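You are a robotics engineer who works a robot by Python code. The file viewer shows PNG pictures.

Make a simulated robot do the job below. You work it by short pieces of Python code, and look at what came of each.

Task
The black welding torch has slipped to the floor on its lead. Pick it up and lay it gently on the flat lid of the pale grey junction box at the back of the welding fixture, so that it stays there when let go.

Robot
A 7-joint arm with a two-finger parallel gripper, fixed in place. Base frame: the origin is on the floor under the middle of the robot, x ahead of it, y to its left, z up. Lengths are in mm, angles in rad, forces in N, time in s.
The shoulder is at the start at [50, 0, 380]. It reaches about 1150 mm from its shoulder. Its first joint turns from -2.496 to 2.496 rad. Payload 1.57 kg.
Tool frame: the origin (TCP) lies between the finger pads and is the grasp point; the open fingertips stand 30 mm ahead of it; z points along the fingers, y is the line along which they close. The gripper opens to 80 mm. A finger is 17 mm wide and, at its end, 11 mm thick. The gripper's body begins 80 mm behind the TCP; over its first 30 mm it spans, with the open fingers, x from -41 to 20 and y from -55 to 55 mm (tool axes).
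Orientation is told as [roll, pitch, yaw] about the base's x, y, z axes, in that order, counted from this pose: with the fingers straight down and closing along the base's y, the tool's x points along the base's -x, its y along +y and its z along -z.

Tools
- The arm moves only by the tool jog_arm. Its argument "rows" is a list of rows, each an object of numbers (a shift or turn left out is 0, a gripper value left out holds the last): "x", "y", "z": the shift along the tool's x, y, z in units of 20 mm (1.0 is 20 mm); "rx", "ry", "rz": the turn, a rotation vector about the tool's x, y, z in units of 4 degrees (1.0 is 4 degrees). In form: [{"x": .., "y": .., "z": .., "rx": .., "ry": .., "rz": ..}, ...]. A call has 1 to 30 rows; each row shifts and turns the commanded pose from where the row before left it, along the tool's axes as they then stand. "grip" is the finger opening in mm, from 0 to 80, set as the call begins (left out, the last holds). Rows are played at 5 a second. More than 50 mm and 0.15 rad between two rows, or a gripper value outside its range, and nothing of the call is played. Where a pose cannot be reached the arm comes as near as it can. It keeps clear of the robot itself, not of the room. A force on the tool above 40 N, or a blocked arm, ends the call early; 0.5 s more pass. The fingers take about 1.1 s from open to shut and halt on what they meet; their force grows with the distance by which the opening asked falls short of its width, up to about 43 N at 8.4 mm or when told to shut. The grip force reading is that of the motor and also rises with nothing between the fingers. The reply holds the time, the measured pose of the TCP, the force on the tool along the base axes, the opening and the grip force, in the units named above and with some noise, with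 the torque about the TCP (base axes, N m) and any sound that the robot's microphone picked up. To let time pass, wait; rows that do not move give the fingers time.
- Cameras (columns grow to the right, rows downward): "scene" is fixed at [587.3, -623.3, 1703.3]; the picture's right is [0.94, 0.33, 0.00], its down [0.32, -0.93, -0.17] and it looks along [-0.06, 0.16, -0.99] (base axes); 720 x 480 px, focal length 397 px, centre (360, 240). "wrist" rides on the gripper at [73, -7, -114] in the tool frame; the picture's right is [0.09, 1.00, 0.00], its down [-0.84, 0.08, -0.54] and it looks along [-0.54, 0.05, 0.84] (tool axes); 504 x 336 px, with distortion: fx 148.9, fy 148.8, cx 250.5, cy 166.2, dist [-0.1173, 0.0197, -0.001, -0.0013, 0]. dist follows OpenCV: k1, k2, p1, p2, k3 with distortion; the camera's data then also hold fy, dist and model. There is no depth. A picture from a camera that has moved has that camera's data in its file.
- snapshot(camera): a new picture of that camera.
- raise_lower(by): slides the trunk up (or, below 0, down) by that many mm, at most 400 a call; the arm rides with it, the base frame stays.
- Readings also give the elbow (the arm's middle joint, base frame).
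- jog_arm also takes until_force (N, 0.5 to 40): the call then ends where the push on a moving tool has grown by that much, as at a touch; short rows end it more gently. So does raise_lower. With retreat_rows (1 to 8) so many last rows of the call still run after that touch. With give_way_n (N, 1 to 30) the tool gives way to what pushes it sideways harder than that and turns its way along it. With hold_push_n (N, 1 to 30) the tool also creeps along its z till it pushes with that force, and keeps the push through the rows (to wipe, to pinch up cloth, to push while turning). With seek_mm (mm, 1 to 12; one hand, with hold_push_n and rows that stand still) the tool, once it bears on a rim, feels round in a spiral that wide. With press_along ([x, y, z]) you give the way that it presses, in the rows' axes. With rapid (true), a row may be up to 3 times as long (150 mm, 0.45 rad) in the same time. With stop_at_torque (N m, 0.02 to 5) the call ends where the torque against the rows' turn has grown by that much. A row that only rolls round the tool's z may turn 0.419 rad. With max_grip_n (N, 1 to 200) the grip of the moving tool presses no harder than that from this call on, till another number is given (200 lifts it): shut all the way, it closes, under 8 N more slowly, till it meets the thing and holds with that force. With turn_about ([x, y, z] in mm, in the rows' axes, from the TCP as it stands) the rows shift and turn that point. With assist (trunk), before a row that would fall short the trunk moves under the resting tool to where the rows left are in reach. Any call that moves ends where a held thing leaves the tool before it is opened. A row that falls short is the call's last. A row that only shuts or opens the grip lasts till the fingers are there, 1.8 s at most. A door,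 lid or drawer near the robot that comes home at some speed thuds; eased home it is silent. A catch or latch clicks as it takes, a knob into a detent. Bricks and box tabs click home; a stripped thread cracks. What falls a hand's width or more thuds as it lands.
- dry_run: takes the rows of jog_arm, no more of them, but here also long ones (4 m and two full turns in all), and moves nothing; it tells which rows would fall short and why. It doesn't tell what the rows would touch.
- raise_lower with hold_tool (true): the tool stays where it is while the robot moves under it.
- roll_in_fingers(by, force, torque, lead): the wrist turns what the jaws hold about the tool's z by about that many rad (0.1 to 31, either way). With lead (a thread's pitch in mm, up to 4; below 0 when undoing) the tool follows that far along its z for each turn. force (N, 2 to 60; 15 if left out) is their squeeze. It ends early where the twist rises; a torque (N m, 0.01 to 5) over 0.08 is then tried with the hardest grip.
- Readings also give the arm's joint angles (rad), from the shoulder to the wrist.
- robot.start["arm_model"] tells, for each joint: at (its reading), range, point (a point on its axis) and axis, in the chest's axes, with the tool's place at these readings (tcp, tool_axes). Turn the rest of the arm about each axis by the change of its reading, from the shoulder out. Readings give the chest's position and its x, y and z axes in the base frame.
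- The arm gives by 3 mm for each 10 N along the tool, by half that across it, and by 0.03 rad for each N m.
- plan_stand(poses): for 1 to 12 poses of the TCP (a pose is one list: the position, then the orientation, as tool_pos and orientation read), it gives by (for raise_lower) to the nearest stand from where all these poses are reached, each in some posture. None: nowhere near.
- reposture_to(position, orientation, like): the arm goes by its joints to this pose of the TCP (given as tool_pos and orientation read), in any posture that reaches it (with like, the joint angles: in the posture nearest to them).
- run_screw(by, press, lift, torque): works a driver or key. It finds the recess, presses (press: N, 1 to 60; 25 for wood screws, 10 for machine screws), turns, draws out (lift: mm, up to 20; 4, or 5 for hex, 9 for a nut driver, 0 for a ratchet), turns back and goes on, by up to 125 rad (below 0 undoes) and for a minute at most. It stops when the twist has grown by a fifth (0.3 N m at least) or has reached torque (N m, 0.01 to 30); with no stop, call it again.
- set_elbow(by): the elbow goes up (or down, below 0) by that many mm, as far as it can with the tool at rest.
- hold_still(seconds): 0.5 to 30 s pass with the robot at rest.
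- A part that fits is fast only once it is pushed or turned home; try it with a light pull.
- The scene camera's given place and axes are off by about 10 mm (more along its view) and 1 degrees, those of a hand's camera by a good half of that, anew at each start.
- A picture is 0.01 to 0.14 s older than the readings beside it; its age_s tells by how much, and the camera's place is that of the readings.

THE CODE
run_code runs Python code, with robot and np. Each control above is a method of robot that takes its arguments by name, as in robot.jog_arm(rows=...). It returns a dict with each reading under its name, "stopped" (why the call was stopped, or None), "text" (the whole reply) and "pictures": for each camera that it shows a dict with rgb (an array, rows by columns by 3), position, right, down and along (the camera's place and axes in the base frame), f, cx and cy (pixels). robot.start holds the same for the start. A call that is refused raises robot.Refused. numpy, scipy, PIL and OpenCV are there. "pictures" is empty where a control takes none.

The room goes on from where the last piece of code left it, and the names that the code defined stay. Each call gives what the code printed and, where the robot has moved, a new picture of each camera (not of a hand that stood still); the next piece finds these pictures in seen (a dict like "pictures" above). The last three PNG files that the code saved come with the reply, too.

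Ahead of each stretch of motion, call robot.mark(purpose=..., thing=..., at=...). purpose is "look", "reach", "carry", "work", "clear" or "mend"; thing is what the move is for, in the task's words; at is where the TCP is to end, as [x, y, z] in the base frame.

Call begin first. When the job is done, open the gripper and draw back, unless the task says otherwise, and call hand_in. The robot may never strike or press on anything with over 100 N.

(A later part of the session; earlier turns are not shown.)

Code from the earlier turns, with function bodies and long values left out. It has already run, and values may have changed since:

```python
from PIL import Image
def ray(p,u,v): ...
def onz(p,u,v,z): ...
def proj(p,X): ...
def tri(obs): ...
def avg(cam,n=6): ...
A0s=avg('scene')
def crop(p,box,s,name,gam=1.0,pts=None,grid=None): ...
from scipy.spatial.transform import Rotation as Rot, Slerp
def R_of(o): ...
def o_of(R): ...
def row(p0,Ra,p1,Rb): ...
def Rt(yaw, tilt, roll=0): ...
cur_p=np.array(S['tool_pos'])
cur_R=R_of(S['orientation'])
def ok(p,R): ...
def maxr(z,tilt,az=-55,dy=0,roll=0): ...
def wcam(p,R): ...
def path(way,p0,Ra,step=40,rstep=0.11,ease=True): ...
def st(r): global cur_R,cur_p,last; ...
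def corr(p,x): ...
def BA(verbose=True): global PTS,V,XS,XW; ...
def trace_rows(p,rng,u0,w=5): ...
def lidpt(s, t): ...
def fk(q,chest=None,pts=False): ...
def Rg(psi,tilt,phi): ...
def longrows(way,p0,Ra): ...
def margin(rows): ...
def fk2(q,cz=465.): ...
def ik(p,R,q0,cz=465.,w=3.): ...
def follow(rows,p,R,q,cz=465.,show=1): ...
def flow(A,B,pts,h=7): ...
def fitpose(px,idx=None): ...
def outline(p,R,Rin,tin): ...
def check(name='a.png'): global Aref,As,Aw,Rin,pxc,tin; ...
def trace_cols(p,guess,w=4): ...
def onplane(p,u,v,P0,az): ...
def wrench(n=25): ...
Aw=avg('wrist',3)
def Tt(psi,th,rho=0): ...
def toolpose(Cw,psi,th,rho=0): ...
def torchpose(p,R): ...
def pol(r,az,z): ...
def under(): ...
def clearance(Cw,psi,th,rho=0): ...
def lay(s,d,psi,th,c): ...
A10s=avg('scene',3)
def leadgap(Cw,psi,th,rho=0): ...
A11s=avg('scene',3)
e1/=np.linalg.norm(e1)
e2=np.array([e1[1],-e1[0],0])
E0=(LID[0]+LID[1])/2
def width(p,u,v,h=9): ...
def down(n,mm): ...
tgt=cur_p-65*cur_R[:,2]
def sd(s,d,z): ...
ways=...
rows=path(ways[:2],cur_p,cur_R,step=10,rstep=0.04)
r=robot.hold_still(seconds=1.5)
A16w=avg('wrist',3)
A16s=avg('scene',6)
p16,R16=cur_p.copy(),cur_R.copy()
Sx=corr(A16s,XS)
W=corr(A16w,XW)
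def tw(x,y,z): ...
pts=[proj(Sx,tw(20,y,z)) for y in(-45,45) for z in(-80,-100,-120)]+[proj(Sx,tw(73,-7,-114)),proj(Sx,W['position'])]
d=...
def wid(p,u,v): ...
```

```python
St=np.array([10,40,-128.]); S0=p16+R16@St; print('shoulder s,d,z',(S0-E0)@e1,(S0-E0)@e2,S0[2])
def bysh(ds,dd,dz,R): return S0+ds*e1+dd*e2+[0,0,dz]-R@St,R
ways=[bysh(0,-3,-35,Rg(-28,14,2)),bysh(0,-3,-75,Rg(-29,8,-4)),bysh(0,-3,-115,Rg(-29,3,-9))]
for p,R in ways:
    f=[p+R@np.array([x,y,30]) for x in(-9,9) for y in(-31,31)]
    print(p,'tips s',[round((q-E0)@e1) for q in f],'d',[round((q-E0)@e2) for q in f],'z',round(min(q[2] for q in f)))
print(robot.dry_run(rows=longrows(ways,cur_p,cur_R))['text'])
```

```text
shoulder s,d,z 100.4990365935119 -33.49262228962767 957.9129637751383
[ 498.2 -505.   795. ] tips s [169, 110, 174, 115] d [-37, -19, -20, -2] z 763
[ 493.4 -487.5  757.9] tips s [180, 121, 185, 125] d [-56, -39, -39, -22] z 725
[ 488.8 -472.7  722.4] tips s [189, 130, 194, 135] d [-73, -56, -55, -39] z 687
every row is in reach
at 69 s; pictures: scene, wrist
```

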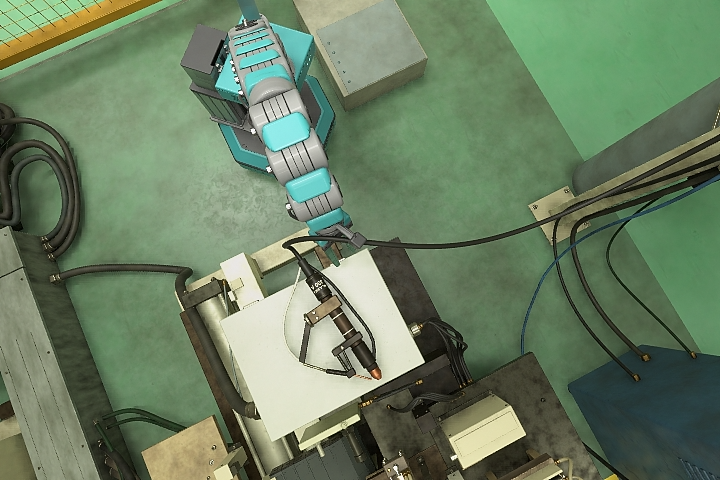

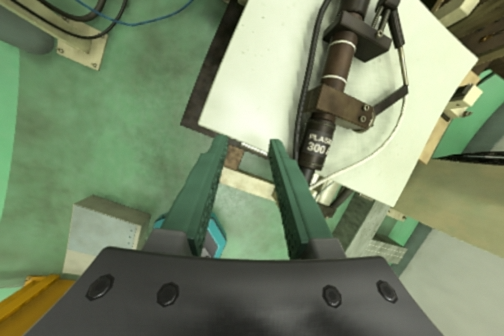

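```python
ways=[bysh(0,-6,-25,Rg(-28,12,1)),bysh(0,-10,-70,Rg(-29,5,-6)),bysh(0,-10,-115,Rg(-29,1,-10))]
print(robot.dry_run(rows=longrows(ways,cur_p,cur_R))['text'])
rows=path(ways[:2],cur_p,cur_R,step=10,rstep=0.04); d=robot.dry_run(rows=rows)['text']; print(len(rows),d)
p,R=cur_p,cur_R; okc=True
for rw in rows:
    p=p+R@np.array([rw[k] for k in 'xyz'])*20; R=R@Rot.from_rotvec(np.radians(4)*np.array([rw['r'+k] for k in 'xyz'])).as_matrix()
    f=[p+R@np.array([x,y,30]) for x in(-9,9) for y in(-31,31)]; dm=max((q-E0)@e2 for q in f); zm=min(q[2] for q in f); print(round(dm),round(zm),end=' | ')
    if zm<760 and dm>-18: okc=False
if 'every' in d and okc:
    robot.mark(purpose='mend',thing='lead of the black welding torch',at=ways[1][0].tolist())
    r=robot.jog_arm(rows=rows,until_force=6); st(r); print(r['stopped'])
    check(); crop(As,(240,170,470,400),6,'b.png',0.8,None,20); crop(Aw,(0,0,504,336),3,'a.png',0.8,None,20)
```

```text
every row is in reach
12 every row is in reach
19 795 | 14 792 | 8 788 | 1 783 | -5 778 | -11 773 | -17 767 | -22 759 | -27 750 | -33 741 | -36 734 | -38 731 | time: 72.9
tool_pos: [481.3, -474.5, 765.9]
orientation: [-0.094, 0.086, 2.624]
contact_force: [-0.2, -0.1, -1.2]
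moment: [-0.01, -0.01, -0.03]
gripper_width: 37.8
gripper_force: 0.0
joint angles: [0.859, 0.279, 0.021, 0.051, 0.103, 0.682, 2.813]
elbow: [297.6, -307.7, 975.4]
joints allow a turn about the tool's z of: [0.175, -5.76]
trunk travel left (down, up): [-210.0, 0.0]
chest position: [0.1, -0.3, 574.6]
chest axes: [[1.0, 0.0, -0.0014], [0.0, 1.0, 0.0015], [0.0014, -0.0015, 1.0]]
None
at 73 s; pictures: scene, wrist, b.png, a.png
```

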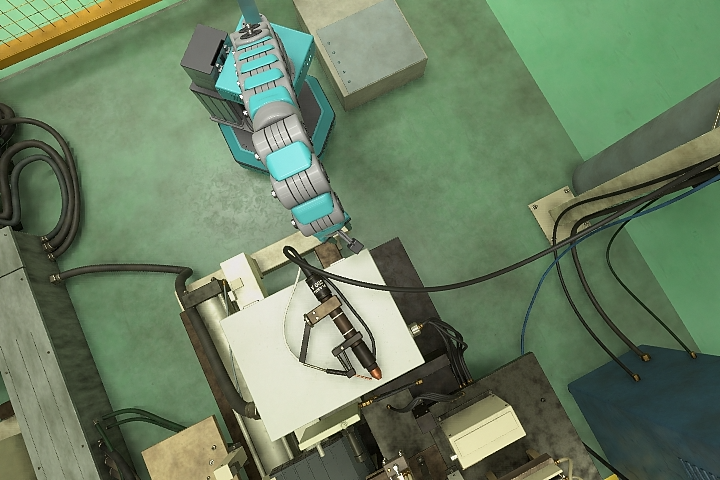

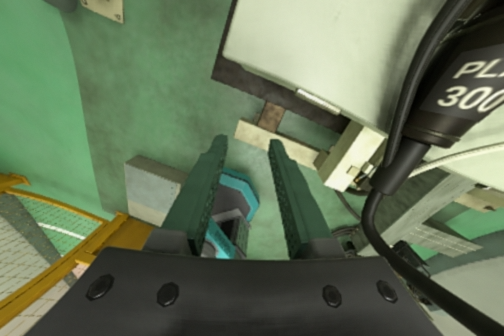

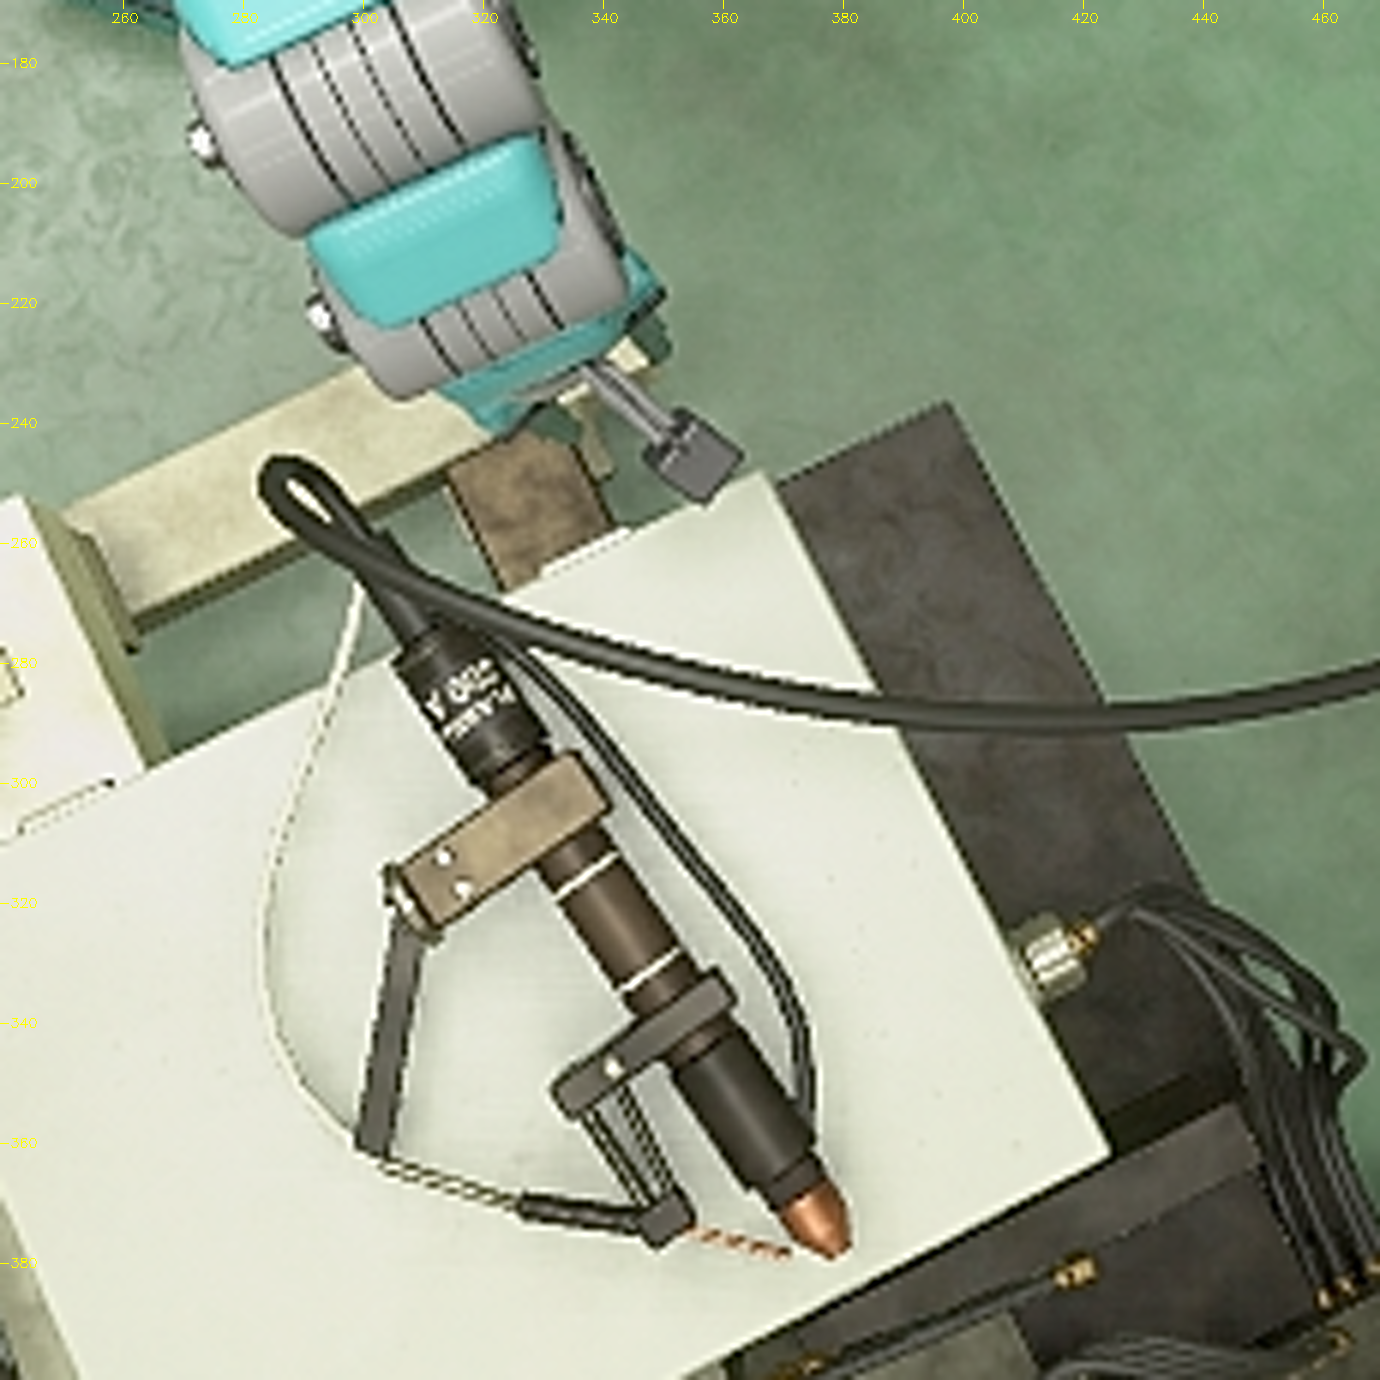

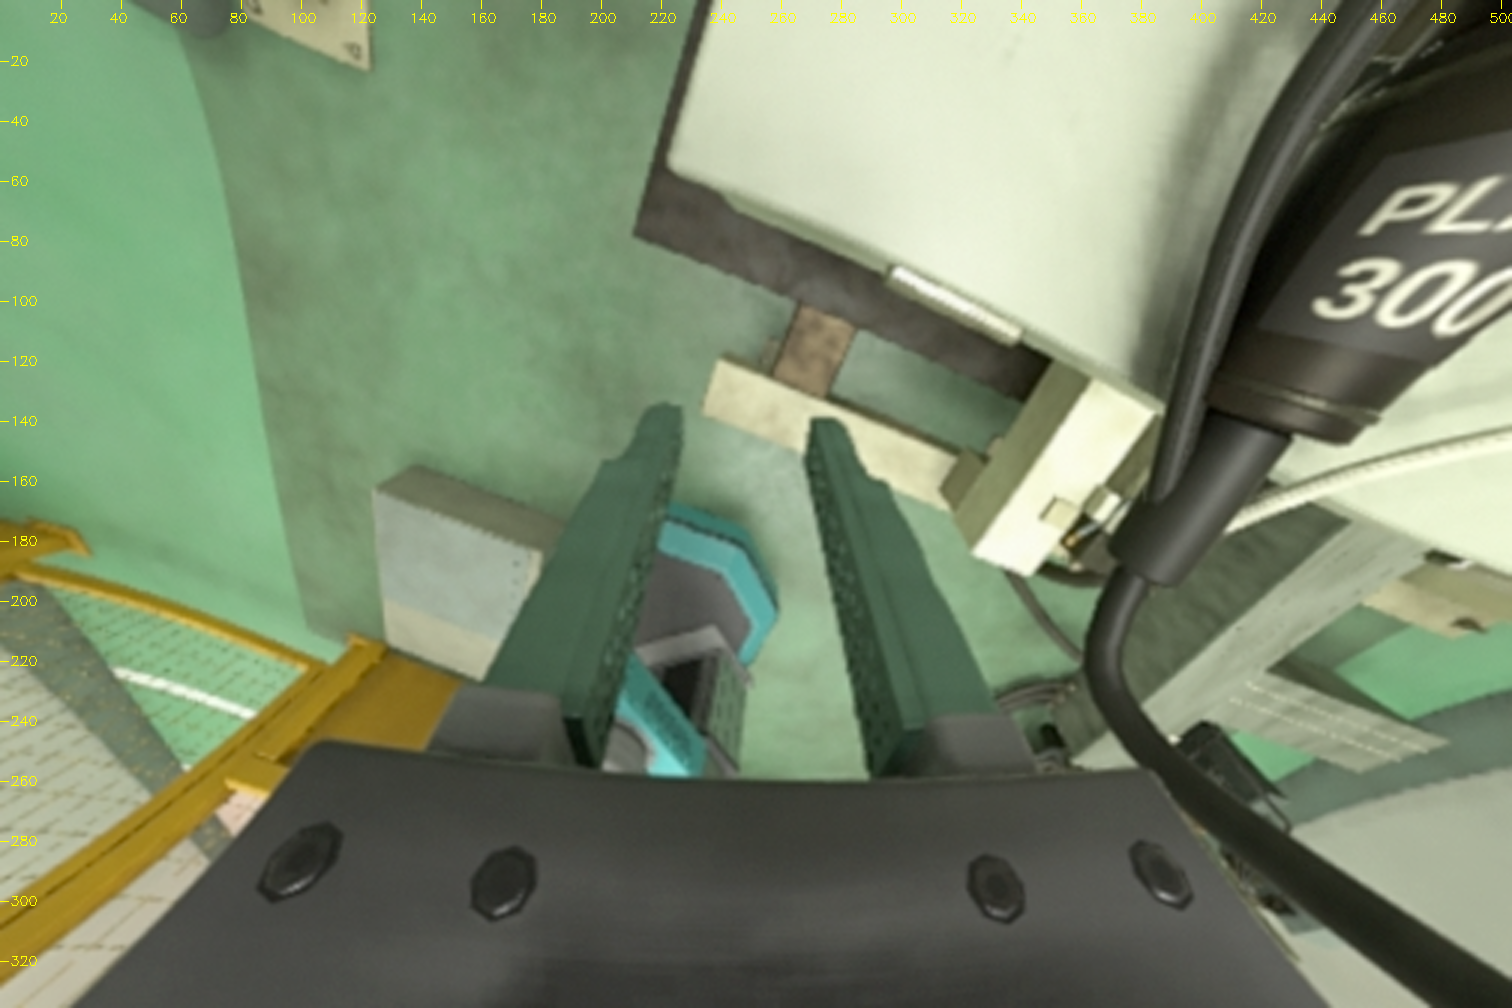

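```python
B0=As
tgt=sd(185,-240,790); Rf=Rg(-20,0,0)
rows=path([(tgt,Rf)],cur_p,cur_R,step=30); d=robot.dry_run(rows=rows)['text']; print(len(rows),d,tgt)
if 'every' in d:
    robot.mark(purpose='clear',thing='black welding torch',at=tgt.tolist())
    r=robot.jog_arm(rows=rows,grip=80); st(r)
    B1=avg('scene',3)
    r=robot.hold_still(seconds=4); st(r)
    B2=avg('scene',3)
    tp_=np.array([(376,373),(313.5,312.5),(341.5,347.5),(316,283),(301,360),(349,373)],float)
    print('moved since lead came off',(flow(B0,B2,tp_)-tp_).round(2).tolist()); print('moved in last 4 s',(flow(B1,B2,tp_)-tp_).round(2).tolist())
    Sx=corr(B2,XS)
    for n,(u,v) in dict(tip=(378,379),rear=(301,260),block=(327,311),loop=(283.5,328)).items():
        X=onz(Sx,u,v,770); print(n,round((X-E0)@e1),round((X-E0)@e2))
    crop(B2,(200,200,470,450),5,'b.png',0.9,None,20)
    a=A0s['rgb'].astype(int); df=np.abs(B2['rgb'].astype(int)-a).max(2).clip(0,85)*3; Image.fromarray(df.astype(np.uint8)).resize((1440,960)).save('d.png')
```

```text
9 every row is in reach [ 378. -323.  790.]
time: 75.8
tool_pos: [378.8, -324.2, 789.1]
orientation: [0.001, 0.0, 2.784]
contact_force: [0.6, -0.7, -0.7]
moment: [0.02, 0.02, 0.01]
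gripper_width: 80.3
gripper_force: 0.2
joint angles: [0.876, 0.08, -0.059, 0.288, 0.117, 0.581, 2.67]
elbow: [216.8, -148.0, 1072.9]
joints allow a turn about the tool's z of: [0.524, -6.109]
trunk travel left (down, up): [-210.0, 0.0]
chest position: [0.4, 0.2, 575.9]
chest axes: [[1.0, 0.0, -0.0008], [0.0, 1.0, 0.0004], [0.0008, -0.0004, 1.0]]
time: 79.8
tool_pos: [378.7, -324.1, 789.2]
orientation: [0.001, 0.002, 2.784]
contact_force: [0.1, 0.2, 0.1]
mean force: [-0.07, -0.05, -0.09]
moment: [0.0, -0.01, 0.01]
gripper_width: 80.3
gripper_force: 0.1
joint angles: [0.876, 0.079, -0.059, 0.288, 0.117, 0.581, 2.67]
elbow: [216.8, -148.0, 1072.9]
trunk travel left (down, up): [-210.0, 0.0]
chest position: [0.3, 0.3, 575.9]
chest axes: [[1.0, 0.0, -0.0008], [0.0, 1.0, 0.0004], [0.0008, -0.0004, 1.0]]
moved since lead came off [[-0.01, -0.01], [0.0, 0.0], [0.0, -0.0], [0.0, -0.0], [0.01, 0.0], [0.01, -0.0]]
moved in last 4 s [[-0.0, -0.0], [0.0, 0.0], [0.0, 0.0], [0.0, -0.0], [0.0, -0.01], [-0.0, -0.0]]
tip 79 284
rear 40 -38
block 43 96
loop -64 86
at 80 s; pictures: scene, wrist, b.png, d.png
```

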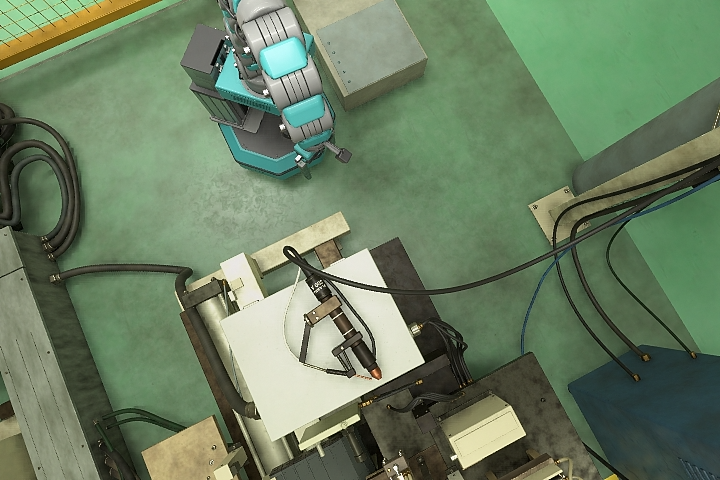

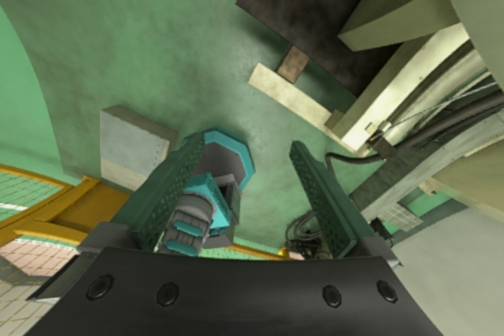

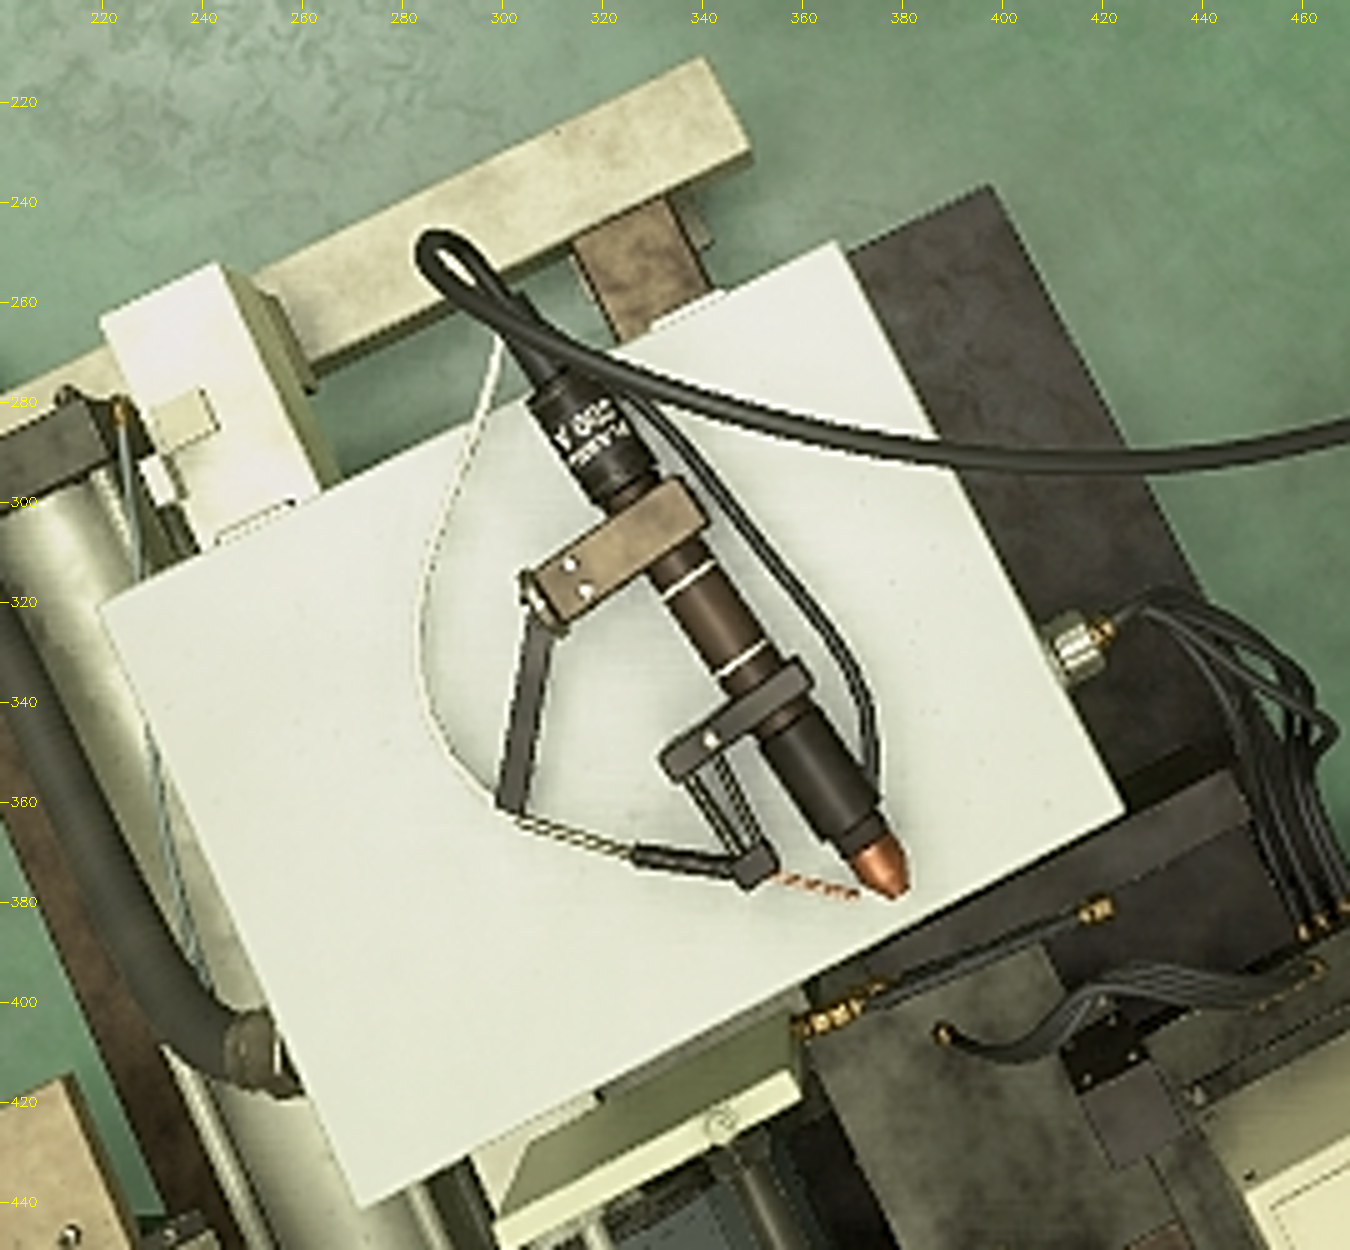

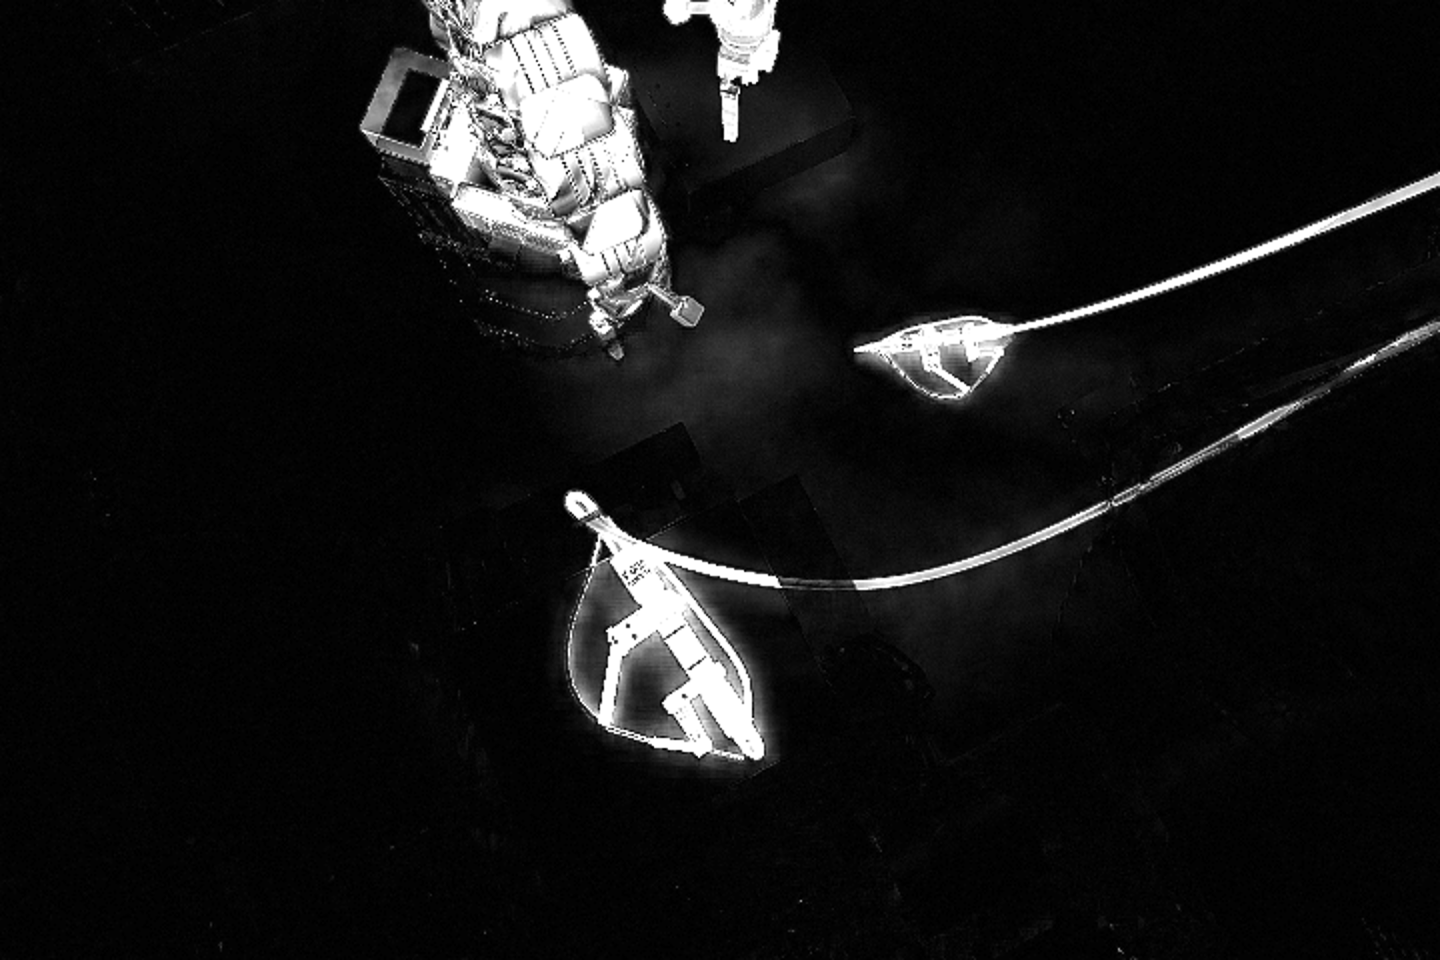

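Request:
hand_in()

```text
Handed in.
```

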